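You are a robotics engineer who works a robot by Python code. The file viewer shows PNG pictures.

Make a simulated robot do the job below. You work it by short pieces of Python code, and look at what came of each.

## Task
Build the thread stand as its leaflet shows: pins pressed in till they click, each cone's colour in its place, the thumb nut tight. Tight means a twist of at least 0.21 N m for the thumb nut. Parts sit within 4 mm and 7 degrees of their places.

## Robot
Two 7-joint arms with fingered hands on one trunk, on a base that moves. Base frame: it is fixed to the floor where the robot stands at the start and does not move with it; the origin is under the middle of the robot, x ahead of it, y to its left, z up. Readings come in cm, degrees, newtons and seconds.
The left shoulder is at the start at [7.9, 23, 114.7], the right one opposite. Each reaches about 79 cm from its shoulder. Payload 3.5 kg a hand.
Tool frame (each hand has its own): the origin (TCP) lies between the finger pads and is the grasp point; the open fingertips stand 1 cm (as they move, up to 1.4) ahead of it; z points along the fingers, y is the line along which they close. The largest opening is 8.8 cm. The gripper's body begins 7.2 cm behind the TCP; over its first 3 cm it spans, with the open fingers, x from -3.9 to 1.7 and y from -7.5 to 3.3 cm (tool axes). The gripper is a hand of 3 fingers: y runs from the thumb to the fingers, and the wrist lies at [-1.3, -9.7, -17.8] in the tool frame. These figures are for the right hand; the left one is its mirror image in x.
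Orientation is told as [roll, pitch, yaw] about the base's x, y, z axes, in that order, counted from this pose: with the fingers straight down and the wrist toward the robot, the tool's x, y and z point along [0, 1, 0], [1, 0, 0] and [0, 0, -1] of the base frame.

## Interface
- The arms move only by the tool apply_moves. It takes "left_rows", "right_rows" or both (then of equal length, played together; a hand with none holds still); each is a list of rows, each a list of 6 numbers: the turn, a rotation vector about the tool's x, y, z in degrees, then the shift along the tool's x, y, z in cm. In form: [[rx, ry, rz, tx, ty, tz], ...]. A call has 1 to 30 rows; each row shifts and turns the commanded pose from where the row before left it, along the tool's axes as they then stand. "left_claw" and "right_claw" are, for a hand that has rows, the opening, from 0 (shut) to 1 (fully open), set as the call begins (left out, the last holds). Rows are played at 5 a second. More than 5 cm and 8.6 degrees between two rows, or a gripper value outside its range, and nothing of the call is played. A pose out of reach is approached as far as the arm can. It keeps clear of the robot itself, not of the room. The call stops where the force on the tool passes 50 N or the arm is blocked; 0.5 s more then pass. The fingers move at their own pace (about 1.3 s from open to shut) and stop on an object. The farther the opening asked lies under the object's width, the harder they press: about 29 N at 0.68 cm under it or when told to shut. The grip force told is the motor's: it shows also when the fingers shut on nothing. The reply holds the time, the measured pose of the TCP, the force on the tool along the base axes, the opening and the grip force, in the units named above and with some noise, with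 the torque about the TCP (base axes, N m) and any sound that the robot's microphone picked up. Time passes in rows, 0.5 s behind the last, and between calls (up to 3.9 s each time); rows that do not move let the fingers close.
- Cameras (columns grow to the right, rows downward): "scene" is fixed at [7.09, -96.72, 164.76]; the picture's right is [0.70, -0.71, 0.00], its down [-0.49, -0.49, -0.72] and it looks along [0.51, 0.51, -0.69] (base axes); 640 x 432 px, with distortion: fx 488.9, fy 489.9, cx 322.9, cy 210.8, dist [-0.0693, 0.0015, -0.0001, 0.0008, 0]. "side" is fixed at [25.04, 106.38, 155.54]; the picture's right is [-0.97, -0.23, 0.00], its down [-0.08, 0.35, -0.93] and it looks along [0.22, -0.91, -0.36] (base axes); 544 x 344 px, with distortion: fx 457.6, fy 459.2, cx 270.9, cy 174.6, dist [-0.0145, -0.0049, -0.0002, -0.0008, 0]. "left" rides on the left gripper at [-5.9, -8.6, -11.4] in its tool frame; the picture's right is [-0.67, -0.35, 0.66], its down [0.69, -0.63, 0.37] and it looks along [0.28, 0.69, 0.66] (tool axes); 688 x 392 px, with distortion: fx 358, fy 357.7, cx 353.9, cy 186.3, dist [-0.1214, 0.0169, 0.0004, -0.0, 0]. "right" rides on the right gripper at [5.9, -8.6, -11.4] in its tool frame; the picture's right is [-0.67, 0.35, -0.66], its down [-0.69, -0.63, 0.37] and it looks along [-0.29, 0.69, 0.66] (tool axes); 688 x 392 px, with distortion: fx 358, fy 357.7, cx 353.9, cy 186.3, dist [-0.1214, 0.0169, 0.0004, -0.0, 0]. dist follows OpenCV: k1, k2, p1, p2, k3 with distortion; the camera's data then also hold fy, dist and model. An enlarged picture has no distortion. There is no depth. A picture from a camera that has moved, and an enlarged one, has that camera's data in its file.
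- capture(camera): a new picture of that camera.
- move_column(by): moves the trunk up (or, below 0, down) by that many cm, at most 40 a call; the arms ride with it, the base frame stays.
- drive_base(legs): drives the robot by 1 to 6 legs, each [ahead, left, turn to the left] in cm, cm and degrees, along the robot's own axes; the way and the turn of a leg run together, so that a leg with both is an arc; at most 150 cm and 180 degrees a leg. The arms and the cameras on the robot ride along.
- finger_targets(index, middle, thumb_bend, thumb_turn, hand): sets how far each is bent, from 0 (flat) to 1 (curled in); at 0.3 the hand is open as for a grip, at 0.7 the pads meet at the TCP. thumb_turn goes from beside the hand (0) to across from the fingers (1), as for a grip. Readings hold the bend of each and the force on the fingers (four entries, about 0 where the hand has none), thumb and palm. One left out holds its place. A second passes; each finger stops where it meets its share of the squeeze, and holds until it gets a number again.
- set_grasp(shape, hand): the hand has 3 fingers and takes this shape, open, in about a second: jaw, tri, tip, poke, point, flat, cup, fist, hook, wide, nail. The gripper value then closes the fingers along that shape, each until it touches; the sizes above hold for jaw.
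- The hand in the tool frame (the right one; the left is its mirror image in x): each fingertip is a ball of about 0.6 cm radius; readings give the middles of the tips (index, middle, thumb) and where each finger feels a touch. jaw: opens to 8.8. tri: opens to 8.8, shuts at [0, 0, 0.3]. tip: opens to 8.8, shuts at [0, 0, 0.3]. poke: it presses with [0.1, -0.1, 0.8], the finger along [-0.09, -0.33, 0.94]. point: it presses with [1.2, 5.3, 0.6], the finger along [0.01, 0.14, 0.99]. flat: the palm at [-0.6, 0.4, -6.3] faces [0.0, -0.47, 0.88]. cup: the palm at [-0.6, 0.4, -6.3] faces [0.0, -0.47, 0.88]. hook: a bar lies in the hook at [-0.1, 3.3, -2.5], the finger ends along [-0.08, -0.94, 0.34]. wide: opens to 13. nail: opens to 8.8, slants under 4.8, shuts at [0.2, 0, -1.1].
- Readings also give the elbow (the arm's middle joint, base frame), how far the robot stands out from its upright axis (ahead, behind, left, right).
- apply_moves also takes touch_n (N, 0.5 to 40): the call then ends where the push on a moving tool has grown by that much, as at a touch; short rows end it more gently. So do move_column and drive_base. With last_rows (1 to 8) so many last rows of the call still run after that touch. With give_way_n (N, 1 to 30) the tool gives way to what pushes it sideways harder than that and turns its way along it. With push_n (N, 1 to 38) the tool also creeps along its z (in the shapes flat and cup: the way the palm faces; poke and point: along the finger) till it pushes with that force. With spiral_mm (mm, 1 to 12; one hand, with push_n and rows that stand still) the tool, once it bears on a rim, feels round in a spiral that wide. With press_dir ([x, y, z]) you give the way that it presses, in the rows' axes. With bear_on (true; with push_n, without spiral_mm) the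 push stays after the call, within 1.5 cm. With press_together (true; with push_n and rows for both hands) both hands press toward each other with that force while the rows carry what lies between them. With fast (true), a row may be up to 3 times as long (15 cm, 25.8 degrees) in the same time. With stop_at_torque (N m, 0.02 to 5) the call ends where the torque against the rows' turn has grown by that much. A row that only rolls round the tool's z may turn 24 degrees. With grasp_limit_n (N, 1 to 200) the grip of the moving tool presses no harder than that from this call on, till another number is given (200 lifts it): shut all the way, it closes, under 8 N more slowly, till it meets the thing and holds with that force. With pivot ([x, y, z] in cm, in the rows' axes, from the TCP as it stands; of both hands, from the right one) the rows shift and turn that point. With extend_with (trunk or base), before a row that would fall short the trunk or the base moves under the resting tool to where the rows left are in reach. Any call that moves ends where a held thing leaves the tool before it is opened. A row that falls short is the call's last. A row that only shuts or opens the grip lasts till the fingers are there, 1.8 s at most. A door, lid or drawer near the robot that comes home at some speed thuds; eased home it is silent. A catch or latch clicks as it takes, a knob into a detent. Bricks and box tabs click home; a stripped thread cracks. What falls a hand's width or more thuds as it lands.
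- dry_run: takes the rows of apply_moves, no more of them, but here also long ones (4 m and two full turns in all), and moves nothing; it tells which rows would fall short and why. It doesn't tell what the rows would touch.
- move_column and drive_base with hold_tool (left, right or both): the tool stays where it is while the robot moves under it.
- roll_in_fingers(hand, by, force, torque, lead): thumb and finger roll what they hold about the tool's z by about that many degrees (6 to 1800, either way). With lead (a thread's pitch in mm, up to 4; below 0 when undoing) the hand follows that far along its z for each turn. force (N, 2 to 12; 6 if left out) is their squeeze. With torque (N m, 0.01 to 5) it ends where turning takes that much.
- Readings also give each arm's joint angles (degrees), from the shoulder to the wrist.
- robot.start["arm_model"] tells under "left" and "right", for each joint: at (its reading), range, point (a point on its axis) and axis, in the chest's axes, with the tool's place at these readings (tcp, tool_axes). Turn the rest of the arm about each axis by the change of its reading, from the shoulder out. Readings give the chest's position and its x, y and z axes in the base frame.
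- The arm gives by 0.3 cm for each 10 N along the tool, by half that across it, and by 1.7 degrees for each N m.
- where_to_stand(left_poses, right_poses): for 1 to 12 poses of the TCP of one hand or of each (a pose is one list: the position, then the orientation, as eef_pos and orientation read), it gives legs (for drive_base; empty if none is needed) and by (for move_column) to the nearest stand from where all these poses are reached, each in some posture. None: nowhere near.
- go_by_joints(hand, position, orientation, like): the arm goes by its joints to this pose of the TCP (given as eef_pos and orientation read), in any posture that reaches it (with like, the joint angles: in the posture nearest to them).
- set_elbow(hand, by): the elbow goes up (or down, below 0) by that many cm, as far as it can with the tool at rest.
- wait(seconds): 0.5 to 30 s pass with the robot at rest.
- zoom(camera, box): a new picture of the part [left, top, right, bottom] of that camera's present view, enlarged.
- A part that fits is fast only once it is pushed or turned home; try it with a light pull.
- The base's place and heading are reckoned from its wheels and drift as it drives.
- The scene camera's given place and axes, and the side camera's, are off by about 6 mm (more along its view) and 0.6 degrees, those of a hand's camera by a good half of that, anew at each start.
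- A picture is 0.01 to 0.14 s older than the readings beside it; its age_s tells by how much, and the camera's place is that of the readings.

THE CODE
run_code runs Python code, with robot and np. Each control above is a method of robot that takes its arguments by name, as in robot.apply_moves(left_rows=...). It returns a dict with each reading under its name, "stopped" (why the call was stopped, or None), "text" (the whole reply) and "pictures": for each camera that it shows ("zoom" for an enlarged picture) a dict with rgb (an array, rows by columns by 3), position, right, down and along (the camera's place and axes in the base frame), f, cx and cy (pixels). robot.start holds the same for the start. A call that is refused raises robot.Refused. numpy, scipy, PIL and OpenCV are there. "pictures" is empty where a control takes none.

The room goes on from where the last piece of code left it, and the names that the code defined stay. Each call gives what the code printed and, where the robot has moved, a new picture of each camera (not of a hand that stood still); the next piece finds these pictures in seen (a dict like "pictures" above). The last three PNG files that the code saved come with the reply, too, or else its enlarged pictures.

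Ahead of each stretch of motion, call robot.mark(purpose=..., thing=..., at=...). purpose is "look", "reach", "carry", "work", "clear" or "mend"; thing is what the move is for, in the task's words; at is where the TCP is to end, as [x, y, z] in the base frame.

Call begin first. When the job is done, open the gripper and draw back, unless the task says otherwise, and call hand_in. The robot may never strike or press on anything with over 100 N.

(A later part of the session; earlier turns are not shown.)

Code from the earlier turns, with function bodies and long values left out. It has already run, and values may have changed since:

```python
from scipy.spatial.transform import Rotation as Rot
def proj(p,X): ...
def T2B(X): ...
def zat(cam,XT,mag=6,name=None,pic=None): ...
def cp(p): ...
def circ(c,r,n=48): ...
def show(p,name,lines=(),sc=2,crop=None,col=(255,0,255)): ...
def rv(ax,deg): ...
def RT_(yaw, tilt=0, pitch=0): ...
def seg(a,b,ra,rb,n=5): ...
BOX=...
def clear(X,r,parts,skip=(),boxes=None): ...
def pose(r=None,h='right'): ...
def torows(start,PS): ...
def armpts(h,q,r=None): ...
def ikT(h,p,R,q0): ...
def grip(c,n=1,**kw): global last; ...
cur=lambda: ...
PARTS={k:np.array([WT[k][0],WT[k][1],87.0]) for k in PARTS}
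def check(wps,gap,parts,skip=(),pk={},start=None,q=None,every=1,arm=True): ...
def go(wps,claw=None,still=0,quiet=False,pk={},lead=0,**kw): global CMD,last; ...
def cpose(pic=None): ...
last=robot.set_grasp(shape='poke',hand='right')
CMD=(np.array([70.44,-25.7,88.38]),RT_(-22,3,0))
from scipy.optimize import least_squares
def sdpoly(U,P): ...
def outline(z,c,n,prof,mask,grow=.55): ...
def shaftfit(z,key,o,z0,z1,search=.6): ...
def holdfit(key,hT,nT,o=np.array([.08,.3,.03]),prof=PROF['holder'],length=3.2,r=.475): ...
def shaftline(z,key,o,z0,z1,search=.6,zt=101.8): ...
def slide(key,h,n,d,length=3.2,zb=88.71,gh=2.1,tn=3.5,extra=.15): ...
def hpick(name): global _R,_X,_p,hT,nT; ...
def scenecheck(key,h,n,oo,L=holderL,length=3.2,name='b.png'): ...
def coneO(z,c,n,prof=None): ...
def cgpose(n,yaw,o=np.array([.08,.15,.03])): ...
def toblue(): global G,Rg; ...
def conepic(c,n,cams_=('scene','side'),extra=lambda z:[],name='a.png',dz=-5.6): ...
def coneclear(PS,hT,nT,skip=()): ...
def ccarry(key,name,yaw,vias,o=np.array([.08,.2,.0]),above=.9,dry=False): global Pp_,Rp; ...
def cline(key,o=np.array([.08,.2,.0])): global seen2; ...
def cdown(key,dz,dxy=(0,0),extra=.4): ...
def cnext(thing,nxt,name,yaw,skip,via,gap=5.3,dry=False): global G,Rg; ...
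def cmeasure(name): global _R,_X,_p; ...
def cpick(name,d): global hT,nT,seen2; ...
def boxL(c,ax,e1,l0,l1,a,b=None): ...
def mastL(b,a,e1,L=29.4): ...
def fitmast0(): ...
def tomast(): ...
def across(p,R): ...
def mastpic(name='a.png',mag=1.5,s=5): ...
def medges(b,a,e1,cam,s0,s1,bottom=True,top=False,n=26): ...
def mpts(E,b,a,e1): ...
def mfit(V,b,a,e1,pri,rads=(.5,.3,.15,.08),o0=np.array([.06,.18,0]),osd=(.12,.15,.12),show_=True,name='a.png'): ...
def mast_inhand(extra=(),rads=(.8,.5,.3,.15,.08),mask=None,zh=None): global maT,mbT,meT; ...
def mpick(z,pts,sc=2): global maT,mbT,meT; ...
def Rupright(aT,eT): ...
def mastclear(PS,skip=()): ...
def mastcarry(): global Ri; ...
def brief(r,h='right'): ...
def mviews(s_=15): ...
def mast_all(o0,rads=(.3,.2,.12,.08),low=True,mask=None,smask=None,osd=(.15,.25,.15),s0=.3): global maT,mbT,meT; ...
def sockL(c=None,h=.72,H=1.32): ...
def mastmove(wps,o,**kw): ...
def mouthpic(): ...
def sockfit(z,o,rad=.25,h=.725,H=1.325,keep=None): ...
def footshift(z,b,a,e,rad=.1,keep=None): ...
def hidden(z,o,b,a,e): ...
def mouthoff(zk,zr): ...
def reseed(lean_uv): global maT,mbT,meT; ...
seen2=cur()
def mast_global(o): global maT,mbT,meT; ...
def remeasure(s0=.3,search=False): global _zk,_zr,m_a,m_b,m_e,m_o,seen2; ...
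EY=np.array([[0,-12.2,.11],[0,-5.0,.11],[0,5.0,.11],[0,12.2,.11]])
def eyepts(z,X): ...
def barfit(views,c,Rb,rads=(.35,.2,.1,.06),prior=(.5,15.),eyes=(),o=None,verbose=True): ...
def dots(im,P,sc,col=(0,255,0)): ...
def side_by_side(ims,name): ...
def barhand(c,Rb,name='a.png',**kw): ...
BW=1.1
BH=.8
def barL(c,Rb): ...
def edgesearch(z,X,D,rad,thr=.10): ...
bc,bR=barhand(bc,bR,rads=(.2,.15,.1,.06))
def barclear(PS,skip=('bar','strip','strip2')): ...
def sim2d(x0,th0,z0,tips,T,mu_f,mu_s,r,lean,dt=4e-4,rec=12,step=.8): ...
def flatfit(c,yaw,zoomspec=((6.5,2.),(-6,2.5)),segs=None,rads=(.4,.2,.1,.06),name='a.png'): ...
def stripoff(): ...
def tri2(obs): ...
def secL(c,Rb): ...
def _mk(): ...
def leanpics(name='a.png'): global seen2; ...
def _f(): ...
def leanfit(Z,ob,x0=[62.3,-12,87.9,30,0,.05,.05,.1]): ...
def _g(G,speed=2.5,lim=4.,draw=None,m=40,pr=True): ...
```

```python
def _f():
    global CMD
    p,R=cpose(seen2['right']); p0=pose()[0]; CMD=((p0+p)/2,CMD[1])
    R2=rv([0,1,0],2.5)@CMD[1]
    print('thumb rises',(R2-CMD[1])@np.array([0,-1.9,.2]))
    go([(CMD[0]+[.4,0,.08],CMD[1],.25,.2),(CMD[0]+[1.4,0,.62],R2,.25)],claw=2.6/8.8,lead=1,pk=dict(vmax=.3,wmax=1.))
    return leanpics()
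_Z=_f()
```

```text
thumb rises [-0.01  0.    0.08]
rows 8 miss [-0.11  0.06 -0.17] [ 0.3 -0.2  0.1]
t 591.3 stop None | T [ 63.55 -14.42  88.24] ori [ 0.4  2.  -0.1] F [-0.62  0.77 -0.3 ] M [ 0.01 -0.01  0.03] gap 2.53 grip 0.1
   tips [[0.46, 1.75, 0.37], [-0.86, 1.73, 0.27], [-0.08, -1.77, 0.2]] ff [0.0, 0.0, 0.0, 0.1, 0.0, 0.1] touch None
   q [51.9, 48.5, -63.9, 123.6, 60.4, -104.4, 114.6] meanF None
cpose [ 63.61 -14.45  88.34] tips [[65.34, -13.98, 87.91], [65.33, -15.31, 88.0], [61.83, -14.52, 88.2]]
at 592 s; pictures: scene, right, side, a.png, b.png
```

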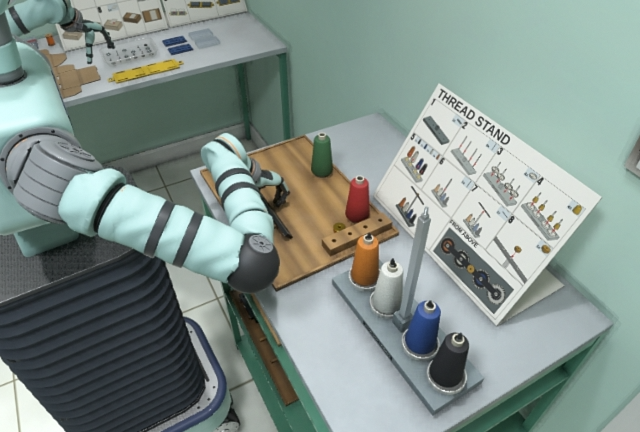

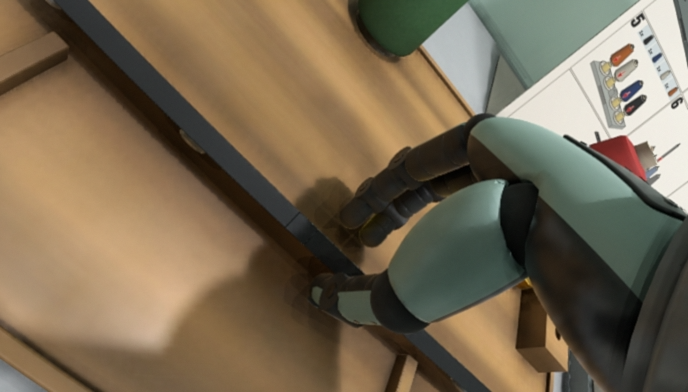

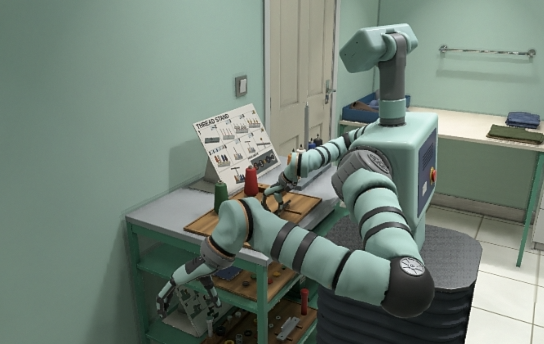

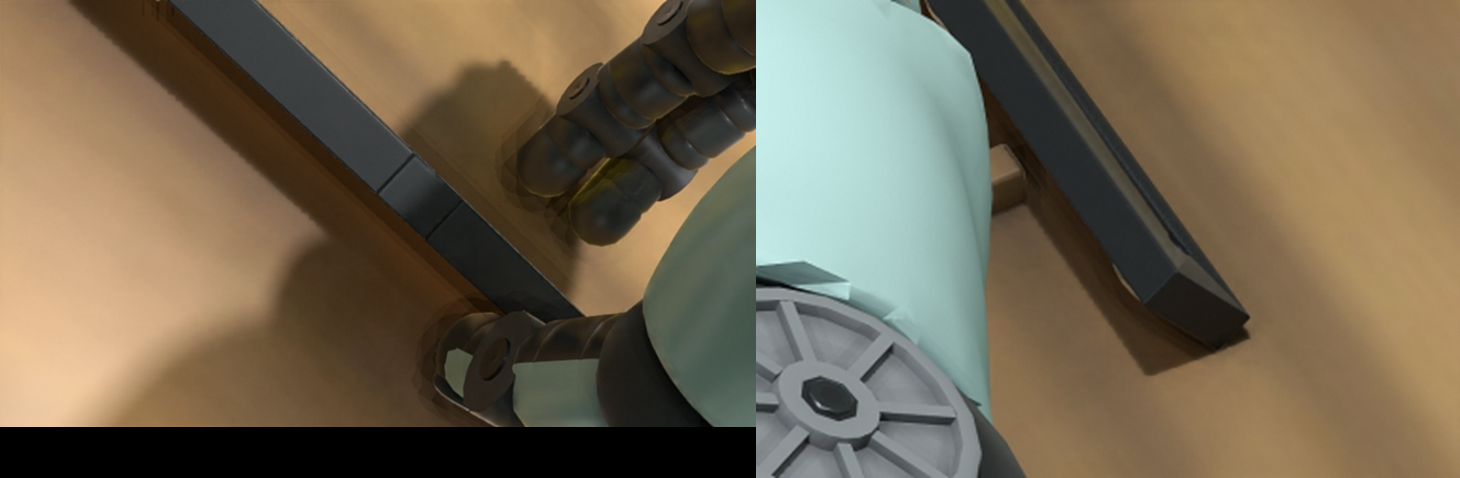

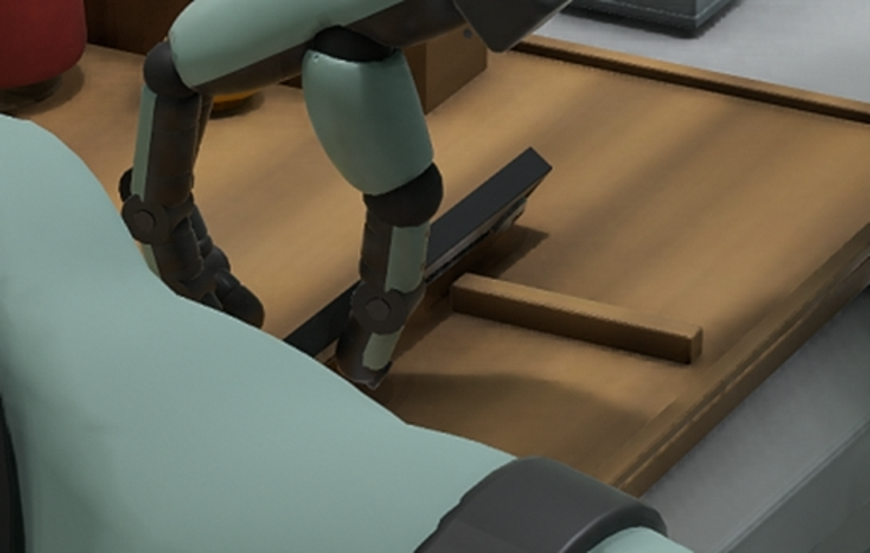

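```python
_c,_Rb=leanfit(_Z,[(0,(414,154),(-BW,.5,.4)),(0,(461,202),(-BW,-.5,.4)),(0,(378,192),(-BW,.5,-.4)),(0,(426,239),(-BW,-.5,-.4)),
  (1,(1249,318),(BW,-13.4,.4)),(1,(1179,271),(-BW,-13.4,.4)),(1,(1144,304),(-BW,-13.4,-.4)),(1,(1213,349),(BW,-13.4,-.4)),(2,(530,147),(-BW,-13.4,.4)),(2,(552,168),(-BW,-13.4,-.4))],x0=[63,-12,88,55,0,.05,.05,.1])
```

```text
[ 63.2  -12.01  88.    55.87  -1.26   0.01   0.04   0.11] 1.7
corners [[63.43, 86.86], [64.09, 87.31], [62.19, 88.68], [62.85, 89.13]]
tips [[65.36, -13.94, 88.02], [65.34, -15.26, 88.11], [61.85, -14.48, 88.31]]
at 592 s; pictures: a.png
```

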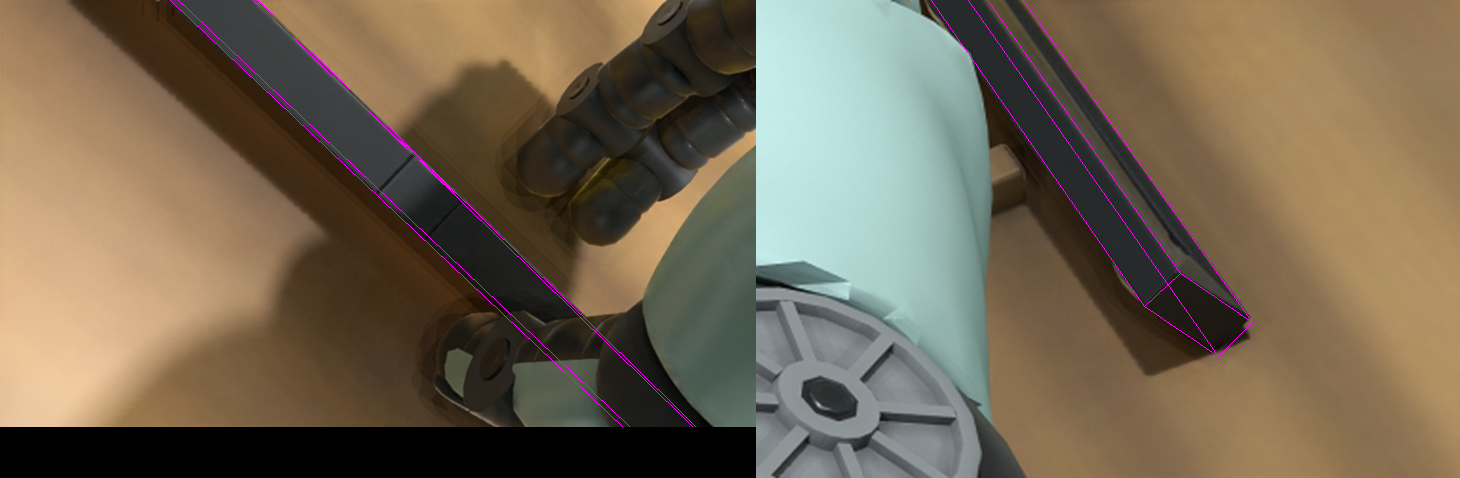

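```python
def _f():
    go([(CMD[0]+[.3,0,-.12],RT_(-.8),.25)],pk=dict(vmax=.3,wmax=1.),quiet=True)
    print(cpose()[0])
    grip(0,1,grasp_limit_n=4.)
    return leanpics()
_Z=_f()
```

```text
rows 3 miss [-0.03 -0.12  0.06] [0.  0.  0.2]
[ 64.03 -14.53  88.32]
t 594.2 stop None | T [ 63.9  -14.58  88.32] ori [ 0.   0.1 -0.6] F [0.26 0.17 0.3 ] M [-0.01  0.01 -0.05] gap 0.12 grip 4.5
   tips [[0.47, 0.38, 0.35], [-0.93, 0.61, 0.32], [-0.06, -1.21, 0.28]] ff [5.8, 0.1, 0.1, 0.0, 5.8, 0.0] touch [[0.44, 0.04, 0.39], None, [-0.06, -0.74, 0.27]]
   q [51.5, 48.1, -64.2, 123.6, 58.0, -104.8, 115.5] meanF [ 0.03 -0.13  0.24]
cpose [ 64.02 -14.52  88.32] tips [[64.41, -14.05, 87.96], [64.62, -15.45, 87.99], [62.81, -14.56, 88.04]]
at 594 s; pictures: scene, right, side, a.png, b.png
```

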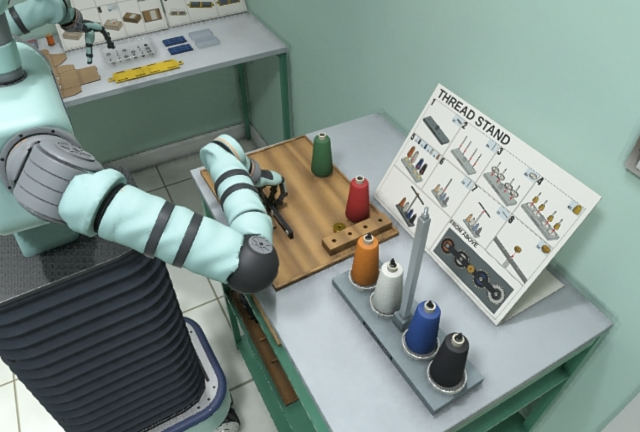

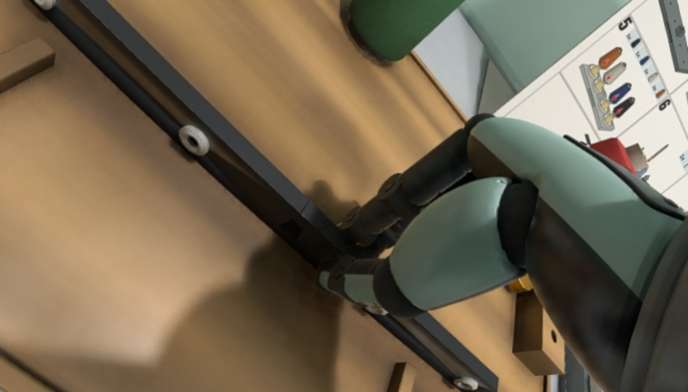

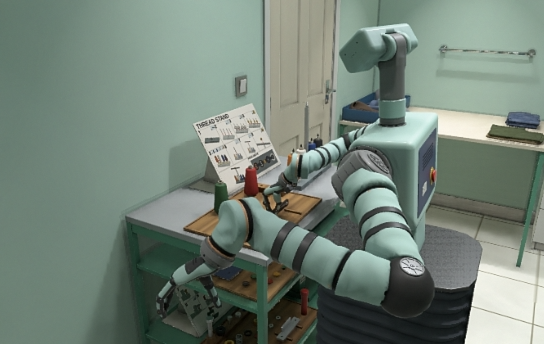

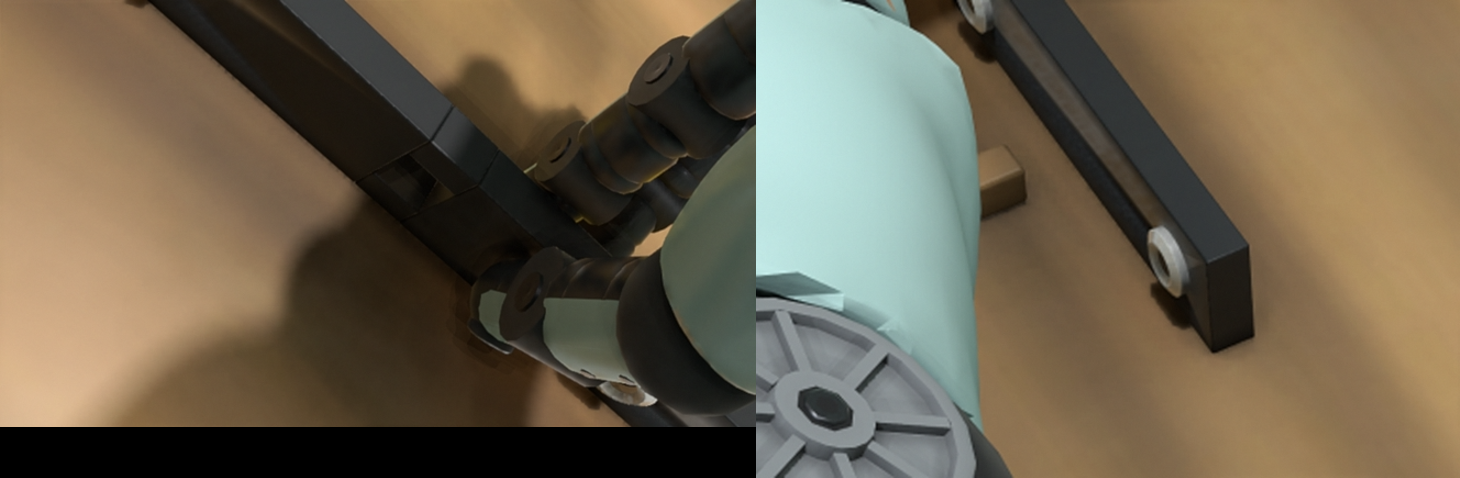

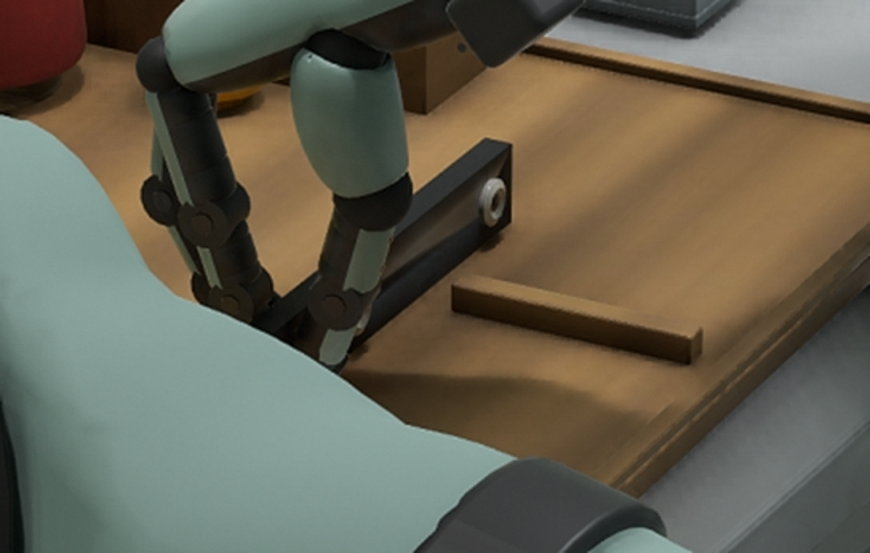

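```python
grip(0,1,grasp_limit_n=15.)
_Z=leanpics()
```

```text
t 594.9 stop None | T [ 63.91 -14.59  88.29] ori [ 0.   0.1 -0.6] F [-0.02 -0.32  0.1 ] M [-0.03 -0.04 -0.01] gap 0.26 grip 14.7
   tips [[0.7, 0.41, 0.38], [-0.92, 0.66, 0.21], [0.03, -0.96, 0.24]] ff [9.2, 4.8, 0.0, 0.1, 14.1, 0.1] touch [[0.6, 0.08, 0.45], [-1.05, 0.19, 0.22], [-0.02, -0.51, 0.22]]
   q [51.5, 48.1, -64.2, 123.6, 58.0, -104.8, 115.5] meanF [-0.05  0.01  0.29]
cpose [ 64.02 -14.53  88.3 ] tips [[64.44, -13.83, 87.91], [64.68, -15.45, 88.08], [63.06, -14.49, 88.06]]
at 595 s; pictures: scene, side, a.png, b.png
```

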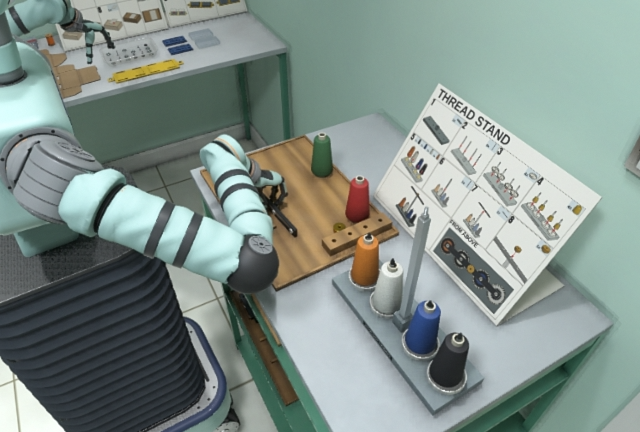

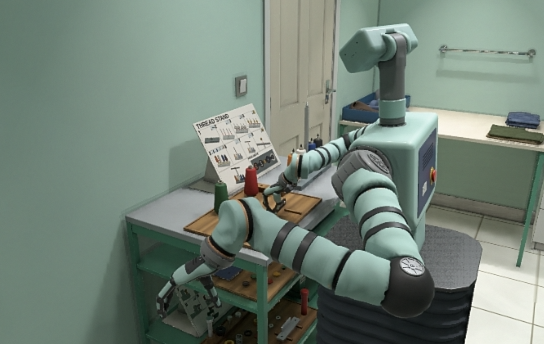

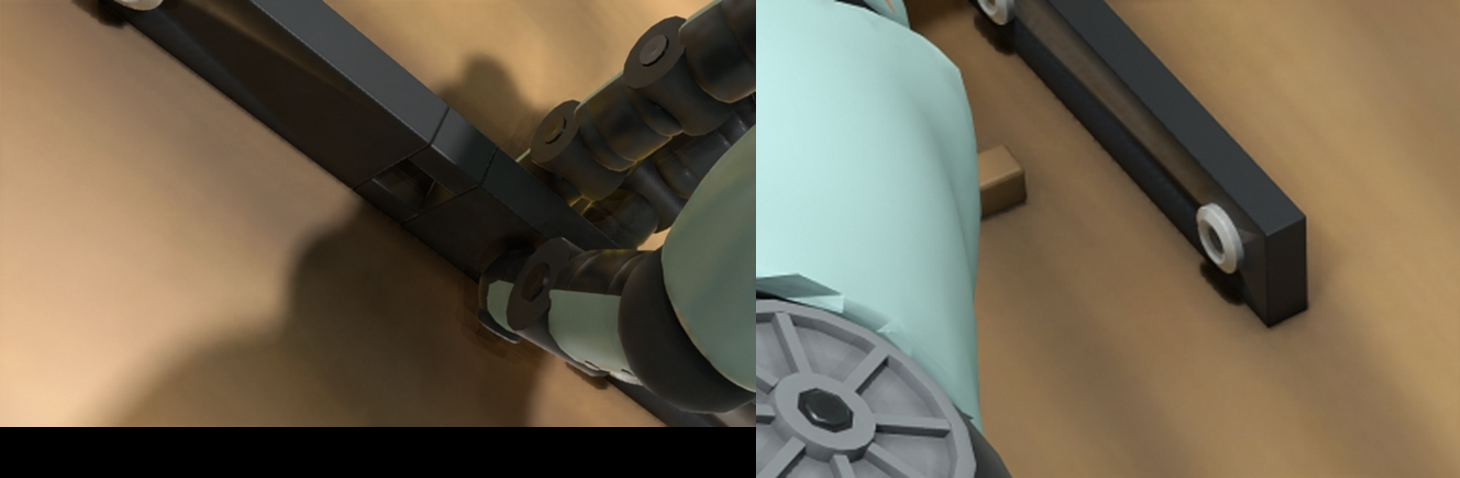

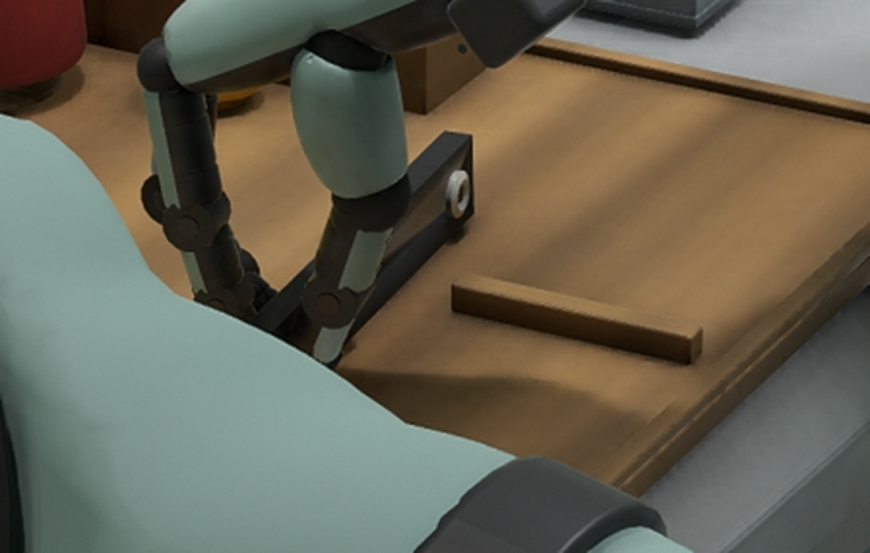

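```python
SEG_E=[((BW,.8,0),(BW,10.5,0)),((BW,.8,-BH),(BW,10.5,-BH)),((-BW,.8,0),(-BW,10.5,0)),((-.9,.5,0),(-.55,.5,0)),((.55,.5,0),(.9,.5,0)),((.55,-.5,0),(.9,-.5,0)),((-.9,-.5,0),(-.55,-.5,0))]
def barL(c,Rb):
    L=boxL(c-Rb[:,2]*BH/2,Rb[:,1],Rb[:,0],-13.4,13.4,BW,BH/2)
    L+=[np.array([c+Rb@[a*.5,b*.5,0] for a,b in ((1,1),(1,-1),(-1,-1),(-1,1),(1,1))])]
    for e in EY: L+=[c+circ(e,.6,30)@Rb.T,c+circ(e,.25,20)@Rb.T]
    return L
def _f():
    global bc,bR,bcT,bRT
    Rb=rv([0,0,1],7)@np.array([[0,0,1.],[0,1,0],[-1,0,0]]).T; c=np.array([63.1,-12.1,87.95])
    z1=zat('right',c+Rb@[0,5,0],1.7,pic=seen2); E=[(zat('right',c+Rb@EY[k],5,pic=seen2),k) for k in (2,)]
    c,Rb,FP=barfit([(z1,SEG_E)],c,Rb,eyes=E,rads=(.3,.2,.12,.08),prior=(.3,4.))
    z2=zat('right',c+Rb@[0,-8,0],2.5,pic=seen2)
    side_by_side([dots(show(z1,None,barL(c,Rb),sc=1.1),FP[0],1.1),show(z2,None,barL(c,Rb),sc=1.1)],'a.png')
    side_by_side([show(_Z[1],None,barL(c+[0,0,.08],Rb),sc=1.1),show(_Z[2],None,barL(c+[0,0,.08],Rb),sc=1.3)],'b.png')
    p,R=cpose(seen2['right']); bc,bR=c,Rb; bcT,bRT=R.T@(c-p),R.T@Rb; print(bcT); print(bRT.round(3))
_f()
```

```text
eyelets alone [ 56.68 -12.13  95.84] [ 38.8 -89.2 -24.2] res 0.29
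Traceback (most recent call last):
  File "code320", line 17, in <module>
    _f()
    ~~^^
  File "code320", line 12, in _f
    c,Rb,FP=barfit([(z1,SEG_E)],c,Rb,eyes=E,rads=(.3,.2,.12,.08),prior=(.3,4.))
            ~~~~~~^^^^^^^^^^^^^^^^^^^^^^^^^^^^^^^^^^^^^^^^^^^^^^^^^^^^^^^^^^^^^
  File "code291", line 36, in barfit
    s=least_squares(f,np.r_[np.zeros(6),.6],loss='cauchy'); c,Rb=un(s.x)
  File "code291", line 35, in f
    cc,RR=un(x); return np.r_[np.concatenate([((proj(q,T2B(cc+X@RR.T))-U)*N).sum(1)/sc/.02 for q,X,U,N,sc in ob if len(X)]),eres(cc,RR,x[6]),pri(cc,RR),(x[6]-.6)/.005]
                              ~~~~~~~~~~~~~~^^^^^^^^^^^^^^^^^^^^^^^^^^^^^^^^^^^^^^^^^^^^^^^^^^^^^^^^^^^^^^^^^^^^^^^^^^^^^^^
ValueError: need at least one array to concatenate
at 595 s; pictures: 1790_zoom.png, 1791_zoom.png
```

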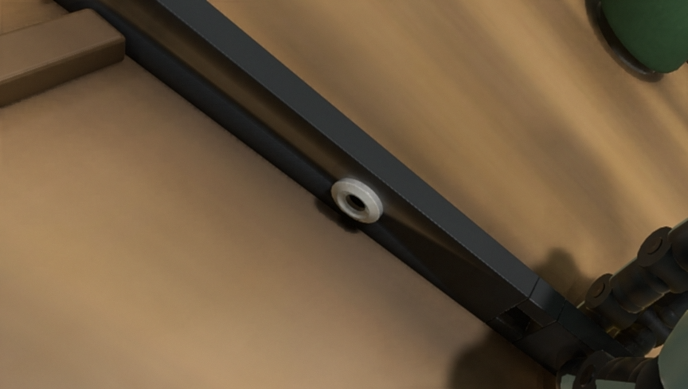

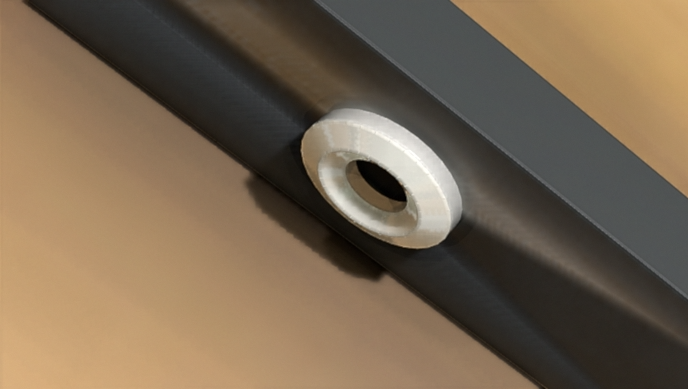

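```python
def ptsfit(ob,c,Rb,o0=(.03,0,.1),osd=.08,pr=(1.,10.)):
    """ob: (zoom, scale, pixel, point in the bar's frame); result in the hand camera's frame, with the offset to the fixed cameras"""
    def un(x): return c+x[:3],Rot.from_rotvec(np.radians(x[3:6])).as_matrix()@Rb
    def f(x):
        cc,RR=un(x); e=[]
        for z,s,uv,X in ob:
            h=z['cam']=='right'; P=cc+RR@X+(not h)*x[6:9]; q=cp(z); sc=q['f']/((T2B(P)-q['position'])@q['along']); e+=list((proj(q,T2B(P))-((np.array(uv)+.5)/s-.5))/sc/(.02 if h else .04))
        return np.r_[e,(x[6:9]-o0)/osd,x[:3]/pr[0],x[3:6]/pr[1]]
    s=least_squares(f,np.r_[np.zeros(6),o0]); print('worst',np.abs(s.fun).max().round(1),'offset',s.x[6:].round(2)); return un(s.x)+(s.x[6:],)
def _f():
    global bc,bR,bcT,bRT
    Rb=rv([0,0,1],7)@np.array([[0,0,1.],[0,1,0],[-1,0,0]]).T; c=np.array([63.1,-12.1,87.95]); Z=_Z
    ob=[(Z[0],1.1,uv,X) for uv,X in [((449,107),(BW,.5,-BH)),((496,150),(BW,-.5,-BH)),((431,143),(BW,.5,0)),((480,187),(BW,-.5,0)),((353,189),(-BW,.5,0)),((404,224),(-BW,-.5,0))]]
    ob+=[(Z[1],1.1,(uv[0]-756,uv[1]),X) for uv,X in [((1306,217),(BW,-13.4,-BH)),((1266,234),(BW,-13.4,0)),((1270,327),(-BW,-13.4,0)),((1308,307),(-BW,-13.4,-BH))]]
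    ob+=[(Z[2],1.6,uv,X) for uv,X in [((445,131),(BW,-13.4,-BH)),((472,134),(BW,-13.4,0)),((473,215),(-BW,-13.4,0))]]
    c,Rb,o=ptsfit(ob,c,Rb); print(c,Rb.round(3))
    z1=zat('right',c+Rb@[0,5,0],1.7,pic=seen2); c,Rb,FP=barfit([(z1,SEG_E)],c,Rb,rads=(.12,.08),prior=(.1,1.))
    side_by_side([dots(show(z1,None,barL(c,Rb),sc=1.1),FP[0],1.1),show(_Z[1],None,barL(c+o,Rb),sc=1.1)],'a.png')
    p,R=cpose(seen2['right']); bc,bR=c,Rb; bcT,bRT=R.T@(c-p),R.T@Rb; print(bcT); print(bRT.round(3))
_f()
```

```text
worst 2.4 offset [0.03 0.17 0.11]
[ 63.26 -12.23  87.75] [[ 0.01 -0.07 -1.  ]
 [ 0.01  1.   -0.07]
 [ 1.   -0.01  0.01]]
  bar [ 63.24 -12.2   87.76] turn about u,v,z [  3.86 -88.28   3.63] res 0.06 points [123]
[ 2.32 -0.8   0.53]
[[-0.    1.   -0.09]
 [ 0.03 -0.09 -0.99]
 [-1.   -0.   -0.03]]
at 595 s; pictures: a.png
```

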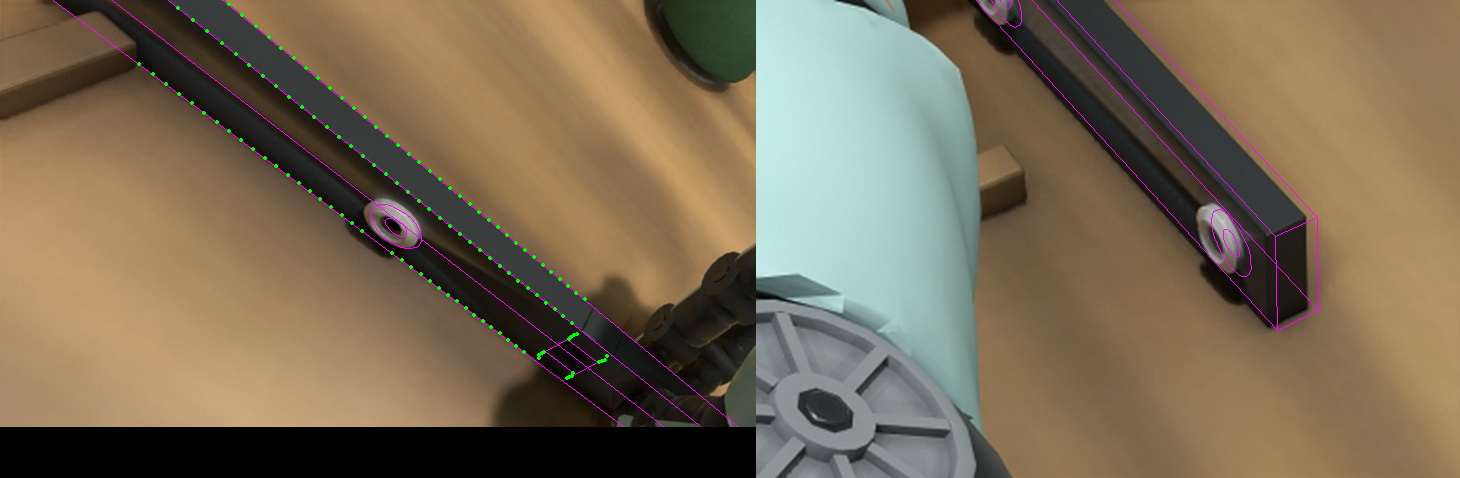

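```python
EY[:,2]=.2
RBW=np.diag([-1.,-1,1]); MTOP=np.array([70.24,-55.83,115.75])
BOX.pop('bar',None)
def barclear(PS,q=None,skip=()):
    q=np.array(last['right_joint angles']) if q is None else q; out=[]; Q=[]
    for p_,R_ in PS:
        X=p_+(bcT+np.array([[x,y,-.4] for y in np.linspace(-13.1,13.1,28) for x in (-.7,.7)])@bRT.T)@R_.T; c=clear(X,.55,PARTS,skip)
        q,e,m=ikT('right',p_,R_,q); _,_,Pp=armpts('right',q); S=np.vstack([seg(Pp[3],Pp[4],5.5,4.8,3),seg(Pp[4],Pp[5],4.6,4.6,8),seg(Pp[1],Pp[3],5,5,6)])
        d=(np.linalg.norm(X[:,None]-S[None,:,:3],axis=2)-S[:,3]-.6).min(); out.append('%.1f%s/%.0f'%(c[0],c[1][:5],d)); Q.append(q)
    print('  bar:',' '.join(out)); return np.array(Q)
def dry(PS,start=None):
    rows=torows(start or CMD,PS); 
    if len(rows)>30:
        idx=np.unique(np.linspace(0,len(PS)-1,30).round().astype(int)); rows=torows(start or CMD,[PS[i] for i in idx])
    r=robot.dry_run(right_rows=rows); print(r['text'][:600]); return r
def _f():
    p,R=CMD; Rp=RBW@bRT.T; pp=MTOP+[0,0,BH]-Rp@bcT; print('place',pp,Rp.round(2))
    rvv=Rot.from_matrix(Rp@R.T).as_rotvec(); ang=np.degrees(np.linalg.norm(rvv)); ax=rvv/np.linalg.norm(rvv); print(ax,ang)
    q=np.array(last['right_joint angles']); _,R1,_=armpts('right',q); _,R2,_=armpts('right',q-[0,0,0,0,0,0,10]); a7=Rot.from_matrix(R2@R1.T).as_rotvec(); print('joint 7 down turns about',a7/np.linalg.norm(a7))
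    if ax@a7<0: ax=-ax; ang=360-ang
    Rk=lambda k:rv(ax,ang*k)@R
    W=[(p+[.25,0,2.5],R,1.2,1.5),(np.array([63.5,-19,101.]),Rk(.08),None,6.),(np.array([62.,-28,112.]),Rk(.4),None,6.),(np.array([62.5,-38,118.]),Rk(.75),None,6.),(pp+[-4.5,4.,4.6],Rk(1),None,3.),(pp+[-.3,.4,3.6],Rp,1.5)]
    pk=dict(vmax=3.2,wmax=7.5,acc=.7)
    PS,q=check(W,.5,PARTS,start=CMD,pk=pk); Q=barclear(PS); print(Q[::4].round()); dry(PS)
    return W,pk
W_bar,pk_bar=_f()
```

```text
place [ 69.68 -53.45 115.98] [[ 0.   -0.03  1.  ]
 [-1.    0.09  0.  ]
 [-0.09 -1.   -0.03]]
[-0.7  -0.03  0.72] 176.8494562235953
joint 7 down turns about [-0.6  0.   0.8]
34 rows: 1.9table 3.1table 4.3table 5.4strip 7.0strip 9.3strip 11.7strip 13.6strip 14.5red 15.2red 16.1red 17.0red 18.0red 19.0red 18.7pinB0 18.3pinB0 17.9pinB0 17.5pinB0 17.2pinB0 17.0pinB0 16.9pinB0 16.8pinB0 16.5pinB0 15.2mast 13.4mast 11.6mast 9.6mast 7.9mast 6.6mast 5.4mast 4.1mast 2.7mast 1.6mast 1.1mast
   arm (np.float64(13.6), 'rimN', 0) q end [  16.   65.   34.  109.  102. -105. -135.] elbow [ 32. -54. 109.] err 0.00
  bar: 0.0strip/15 0.7strip/15 1.7strip/15 2.9strip/15 4.6strip/15 6.5strip/15 8.1strip/15 9.5strip/15 9.6rimN/15 9.8rimN/15 10.2rimN/15 10.8rimN/15 11.7rimN/15 12.5rimN/15 13.3rimN/15 14.0rimN/15 14.8rimN/15 15.6rimN/15 15.5pinB0/15 15.1pinB0/15 14.9pinB0/15 15.0pinB0/15 13.2mast/15 10.9mast/15 8.6mast/15 6.6mast/15 4.9mast/15 4.0mast/15 3.5mast/15 2.9mast/15 2.2mast/15 1.6mast/15 1.4mast/15 1.3mast/15
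[[  52.   48.  -64.  124.   59. -105.  115.]
 [  59.   54.  -60.  130.   72. -111.  113.]
 [  70.   67.  -57.  136.   89. -114.   93.]
 [  75.   76.  -53.  141.   97. -114.   61.]
 [  69.   87.  -41.  144.   97. -107.   23.]
 [  35.   94.   -5.  143.   95.  -96.  -22.]
 [   6.   79.   30.  136.   99.  -99.  -76.]
 [   4.   71.   40.  121.  105. -100. -123.]
 [  11.   70.   34.  110.  102.  -98. -136.]]
every row is in reach
right fingertips at the last pose, as now bent (base frame): [[53.5, -69.8, 119.1], [53.7, -68.2, 119.0], [53.5, -69.3, 120.5]]
at 595 s; pictures: scene, side
```

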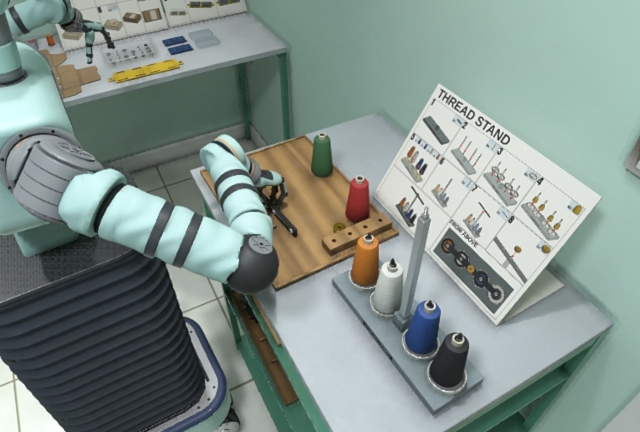

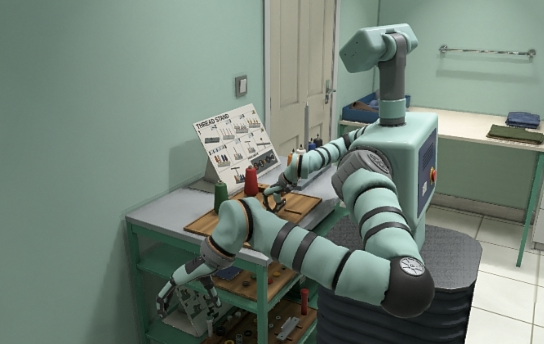

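```python
def plan_turn():
    p,R=CMD; Rp=RBW@bRT.T; pp=MTOP+[0,0,BH]-Rp@bcT
    rvv=Rot.from_matrix(Rp@R.T).as_rotvec(); ang=np.degrees(np.linalg.norm(rvv)); ax=rvv/np.linalg.norm(rvv)
    if ax[2]<0: ax=-ax; ang=360-ang
    Rk=lambda k:rv(ax,ang*k)@R
    return p,R,pp,Rp,Rk
def _f():
    p,R,pp,Rp,Rk=plan_turn()
    W=[(p+[.25,0,2.5],R,1.2,1.5),(np.array([68.,-17,100.]),Rk(.1),None,6.),(np.array([71.5,-21,110.]),Rk(.42),None,6.),(np.array([72.,-31,117.]),Rk(.78),None,6.),(pp+[-2.6,13.,6.],Rk(1),None,4.),(pp+[-1.6,3.,4.9],Rp,2.,2.),(pp+[-.3,.4,3.6],Rp,1.5)]
    pk=dict(vmax=3.2,wmax=7.5,acc=.7)
    PS,q=check(W,.5,PARTS,start=CMD,pk=pk); Q=barclear(PS); print(Q[::3].round()); dry(PS)
    return W,pk
W_bar,pk_bar=_f()
```

```text
37 rows: 1.9table 3.1table 4.2table 5.7strip 7.5strip 9.9strip 10.4green 10.9green 11.4green 11.6red 11.9red 12.4red 12.9red 13.3red 13.6red 13.9red 14.3red 14.7red 15.1red 15.6red 16.2red 16.9red 17.8pinB0 17.2pinB0 16.8pinB0 16.5pinB0 16.5mast 14.8mast 13.2mast 11.5mast 9.7mast 7.7mast 5.9mast 4.1mast 2.7mast 1.6mast 1.1mast
   arm (np.float64(13.6), 'rimN', 0) q end [  78.  122.  -75.  111.  115.  -38. -157.] elbow [ 23. -54. 132.] err 0.00
  bar: 0.0strip/15 0.7strip/15 1.6strip/15 2.7strip/15 4.1strip/15 5.6strip/15 6.7strip/15 7.4strip/15 8.2strip/15 9.3strip/15 9.9table/15 10.4table/15 10.2strip/15 10.2strip/15 11.0strip/15 12.2strip/15 13.6red/15 14.0block/15 12.1orang/15 10.3orang/15 8.8pinB0/15 8.0pinB0/15 8.7pinB0/15 9.1mast/15 6.5mast/15 4.2mast/15 2.3mast/15 2.6mast/15 3.2mast/15 3.4mast/15 3.3mast/15 3.1mast/15 2.8mast/15 2.5mast/15 2.0mast/15 1.5mast/15 1.3mast/15
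[[  52.   48.  -64.  124.   59. -105.  115.]
 [  57.   50.  -61.  125.   67. -109.  112.]
 [  68.   55.  -60.  123.   80. -111.   96.]
 [  76.   57.  -62.  121.   85. -111.   75.]
 [  82.   59.  -63.  120.   87. -111.   53.]
 [  85.   64.  -64.  123.   87. -108.   29.]
 [  84.   72.  -62.  127.   85. -102.    3.]
 [  80.   82.  -58.  130.   83.  -92.  -28.]
 [  75.   97.  -54.  133.   85.  -76.  -62.]
 [  72.  116.  -54.  132.   93.  -55. -105.]
 [  73.  123.  -61.  126.  102.  -45. -130.]
 [  78.  124.  -72.  117.  111.  -41. -148.]
 [  83.  122.  -80.  111.  114.  -39. -156.]]
every row is in reach
right fingertips at the last pose, as now bent (base frame): [[53.4, -69.8, 119.1], [53.7, -68.2, 119.1], [53.4, -69.2, 120.6]]
at 595 s; pictures: scene, side
```

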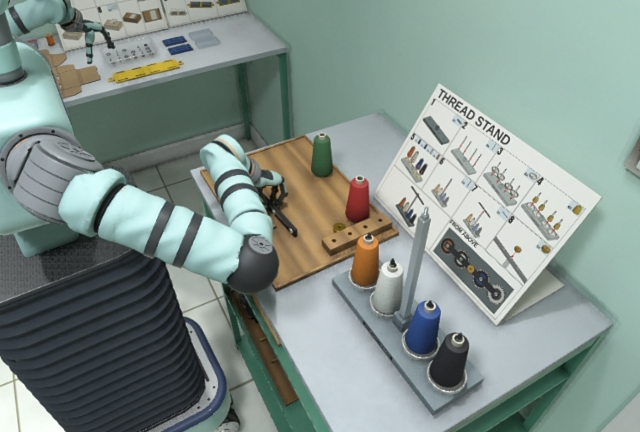

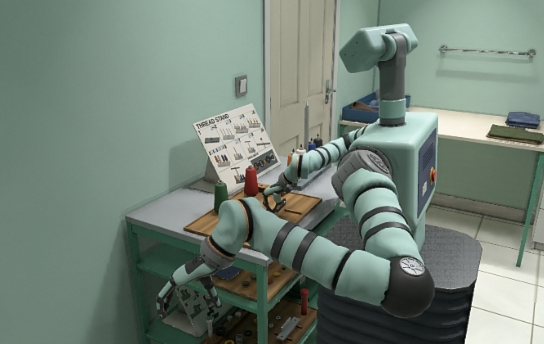

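```python
def barnow(segs=None,rads=(.3,.2,.12,.08),prior=(.2,4.),name='a.png',l=4.5,mag=1.6):
    global seen2,bc,bR,bcT,bRT
    seen2=cur(); p,R=cpose(seen2['right']); c,Rb=p+R@bcT,R@bRT
    z1=zat('right',c+Rb@[0,l,0],mag,pic=seen2); c,Rb,FP=barfit([(z1,segs or SEG_E)],c,Rb,rads=rads,prior=prior,verbose=False)
    if name: dots(show(z1,None,barL(c,Rb),sc=1.7),FP[0],1.7).save(name)
    d=np.degrees(Rot.from_matrix(R.T@Rb@bRT.T).as_rotvec()); bc,bR=c,Rb; bcT,bRT=R.T@(c-p),R.T@Rb; print('bar in tool',bcT,'turned in the hand by',d.round(1),'points',len(FP[0]))
def _f():
    p,R=CMD
    robot.mark(purpose='carry',thing='guide bar',at=list(map(float,T2B([69.7,-53.45,116.]))))
    go([(p+[.3,0,2.],R,.8)])
    barnow()
_f()
```

```text
rows 3 miss [-0.06 -0.09 -0.11] [0.  0.1 0.2]
t 596.0 stop None | T [ 64.16 -14.58  90.16] ori [ 0.   0.1 -0.6] F [-0.06  0.61 -0.1 ] M [0. 0. 0.] gap 0.27 grip 14.5
   tips [[0.78, 0.42, 0.22], [-0.98, 0.67, 0.34], [0.03, -0.96, 0.24]] ff [10.2, 5.7, 0.0, 0.1, 15.9, 0.0] touch [[0.84, 0.13, 0.3], [-0.95, 0.29, 0.31], [0.08, -0.59, 0.2]]
   q [53.4, 48.9, -62.5, 124.6, 61.9, -106.9, 115.9] meanF None
bar in tool [ 2.34 -0.84  0.35] turned in the hand by [ 0.6  2.9 -1.5] points 121
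at 596 s; pictures: scene, right, side, a.png
```

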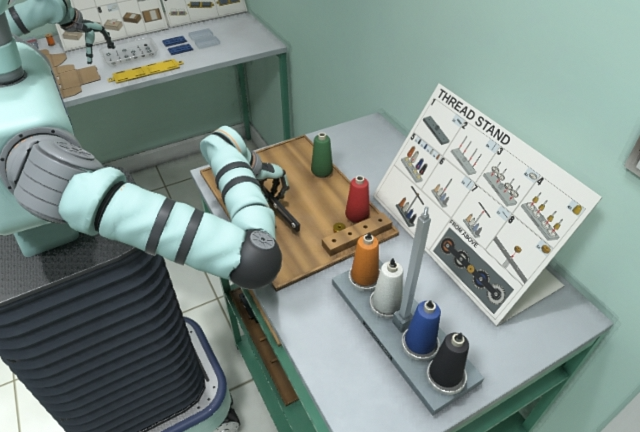

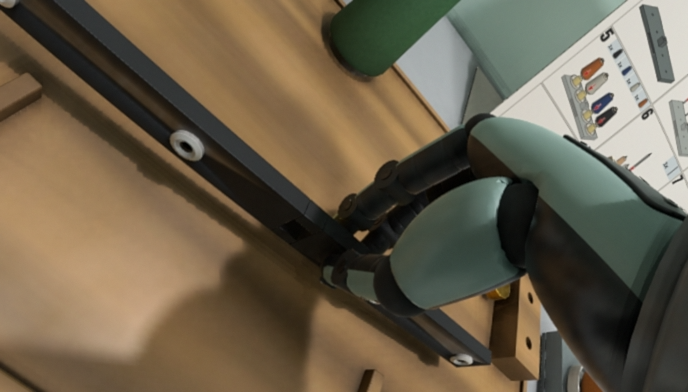

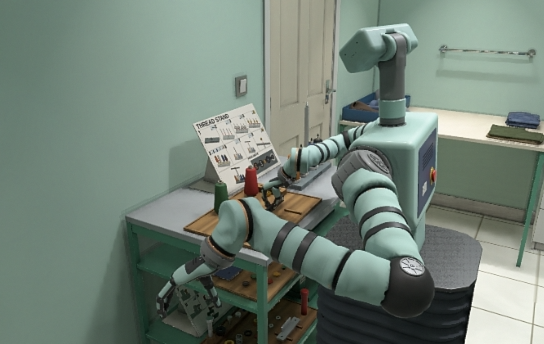

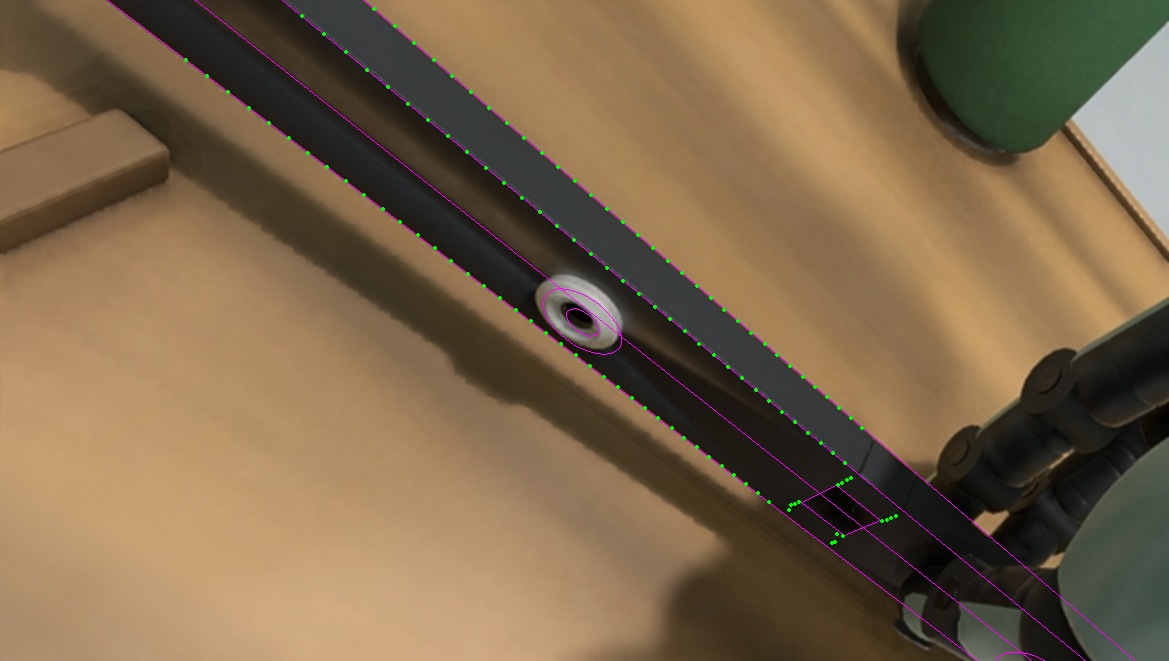

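```python
def _f():
    p,R,pp,Rp,Rk=plan_turn()
    W=[(np.array([68.,-17,100.]),Rk(.1),None,6.),(np.array([71.5,-20,110.]),Rk(.42),None,6.),(np.array([71.5,-26,117.]),Rk(.78),None,6.),(np.array([68.5,-33,120.8]),Rk(1))]
    pk=dict(vmax=3.4,wmax=8.,acc=.8)
    PS,q=check(W,.5,PARTS,start=CMD,pk=pk); Q=barclear(PS); print(Q[::4].round()); r=dry(PS)
    if len(PS)<=30 and r['text'].startswith('every'):
        go(W,pk=pk); barnow()
_f()
```

```text
27 rows: 3.9table 5.2table 6.9strip 9.3strip 10.3green 10.8green 11.3green 11.9red 12.3red 12.9red 13.5red 14.0red 14.4red 14.8red 15.2red 15.7red 16.2red 16.7red 17.2red 17.8red 18.6red 19.5red 19.4pinB0 18.9pinB0 18.6pinB0 18.5pinB0 18.4pinB0
   arm (np.float64(15.1), 'rimN', 0) q end [ 68. 105. -45. 135.  91. -65. -98.] elbow [ 31. -54. 130.] err 0.00
  bar: 1.9strip/15 2.9strip/15 4.3strip/15 5.9strip/15 6.5red/15 6.9red/15 7.8red/15 9.1red/15 10.5red/15 11.0rimN/15 10.9strip/15 11.0strip/15 11.7strip/15 12.9strip/15 14.4red/15 14.8red/15 13.6orang/15 12.1orang/15 10.7pinB0/15 10.1pinB0/15 10.6pinB0/15 11.9mast/15 9.7mast/15 8.0mast/15 7.1mast/15 6.9mast/15 6.8mast/15
[[  54.   49.  -62.  125.   63. -107.  115.]
 [  68.   55.  -60.  123.   78. -110.   97.]
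 [  79.   57.  -62.  121.   85. -111.   68.]
 [  85.   61.  -64.  123.   86. -108.   35.]
 [  85.   70.  -62.  128.   84. -102.   -0.]
 [  81.   83.  -57.  133.   83.  -89.  -42.]
 [  74.  102.  -50.  135.   89.  -68.  -89.]]
every row is in reach
right fingertips at the last pose, as now bent (base frame): [[57.7, -50.3, 120.3], [58.1, -48.5, 120.2], [57.8, -49.7, 121.8]]
rows 27 miss [-0.03 -0.09  0.05] [ 0.2 -0.  -0.1]
t 601.9 stop None | T [ 68.47 -33.09 120.85] ori [-75.4  82.6 107.5] F [0.35 0.61 0.6 ] M [ 0.03 -0.02  0.01] gap 0.22 grip 14.8
   tips [[0.53, 0.53, 0.38], [-0.89, 0.53, 0.31], [-0.02, -0.87, 0.16]] ff [10.5, 4.7, 0.1, 0.0, 14.7, 0.0] touch [[0.52, 0.2, 0.32], [-0.86, 0.2, 0.2], [0.04, -0.62, 0.21]]
   q [60.8, 104.6, -35.7, 134.6, 92.6, -66.7, -97.5] meanF None
bar in tool [ 2.22 -0.32  1.65] turned in the hand by [-0.1  3.9  0.8] points 88
at 602 s; pictures: scene, right, side, a.png
```

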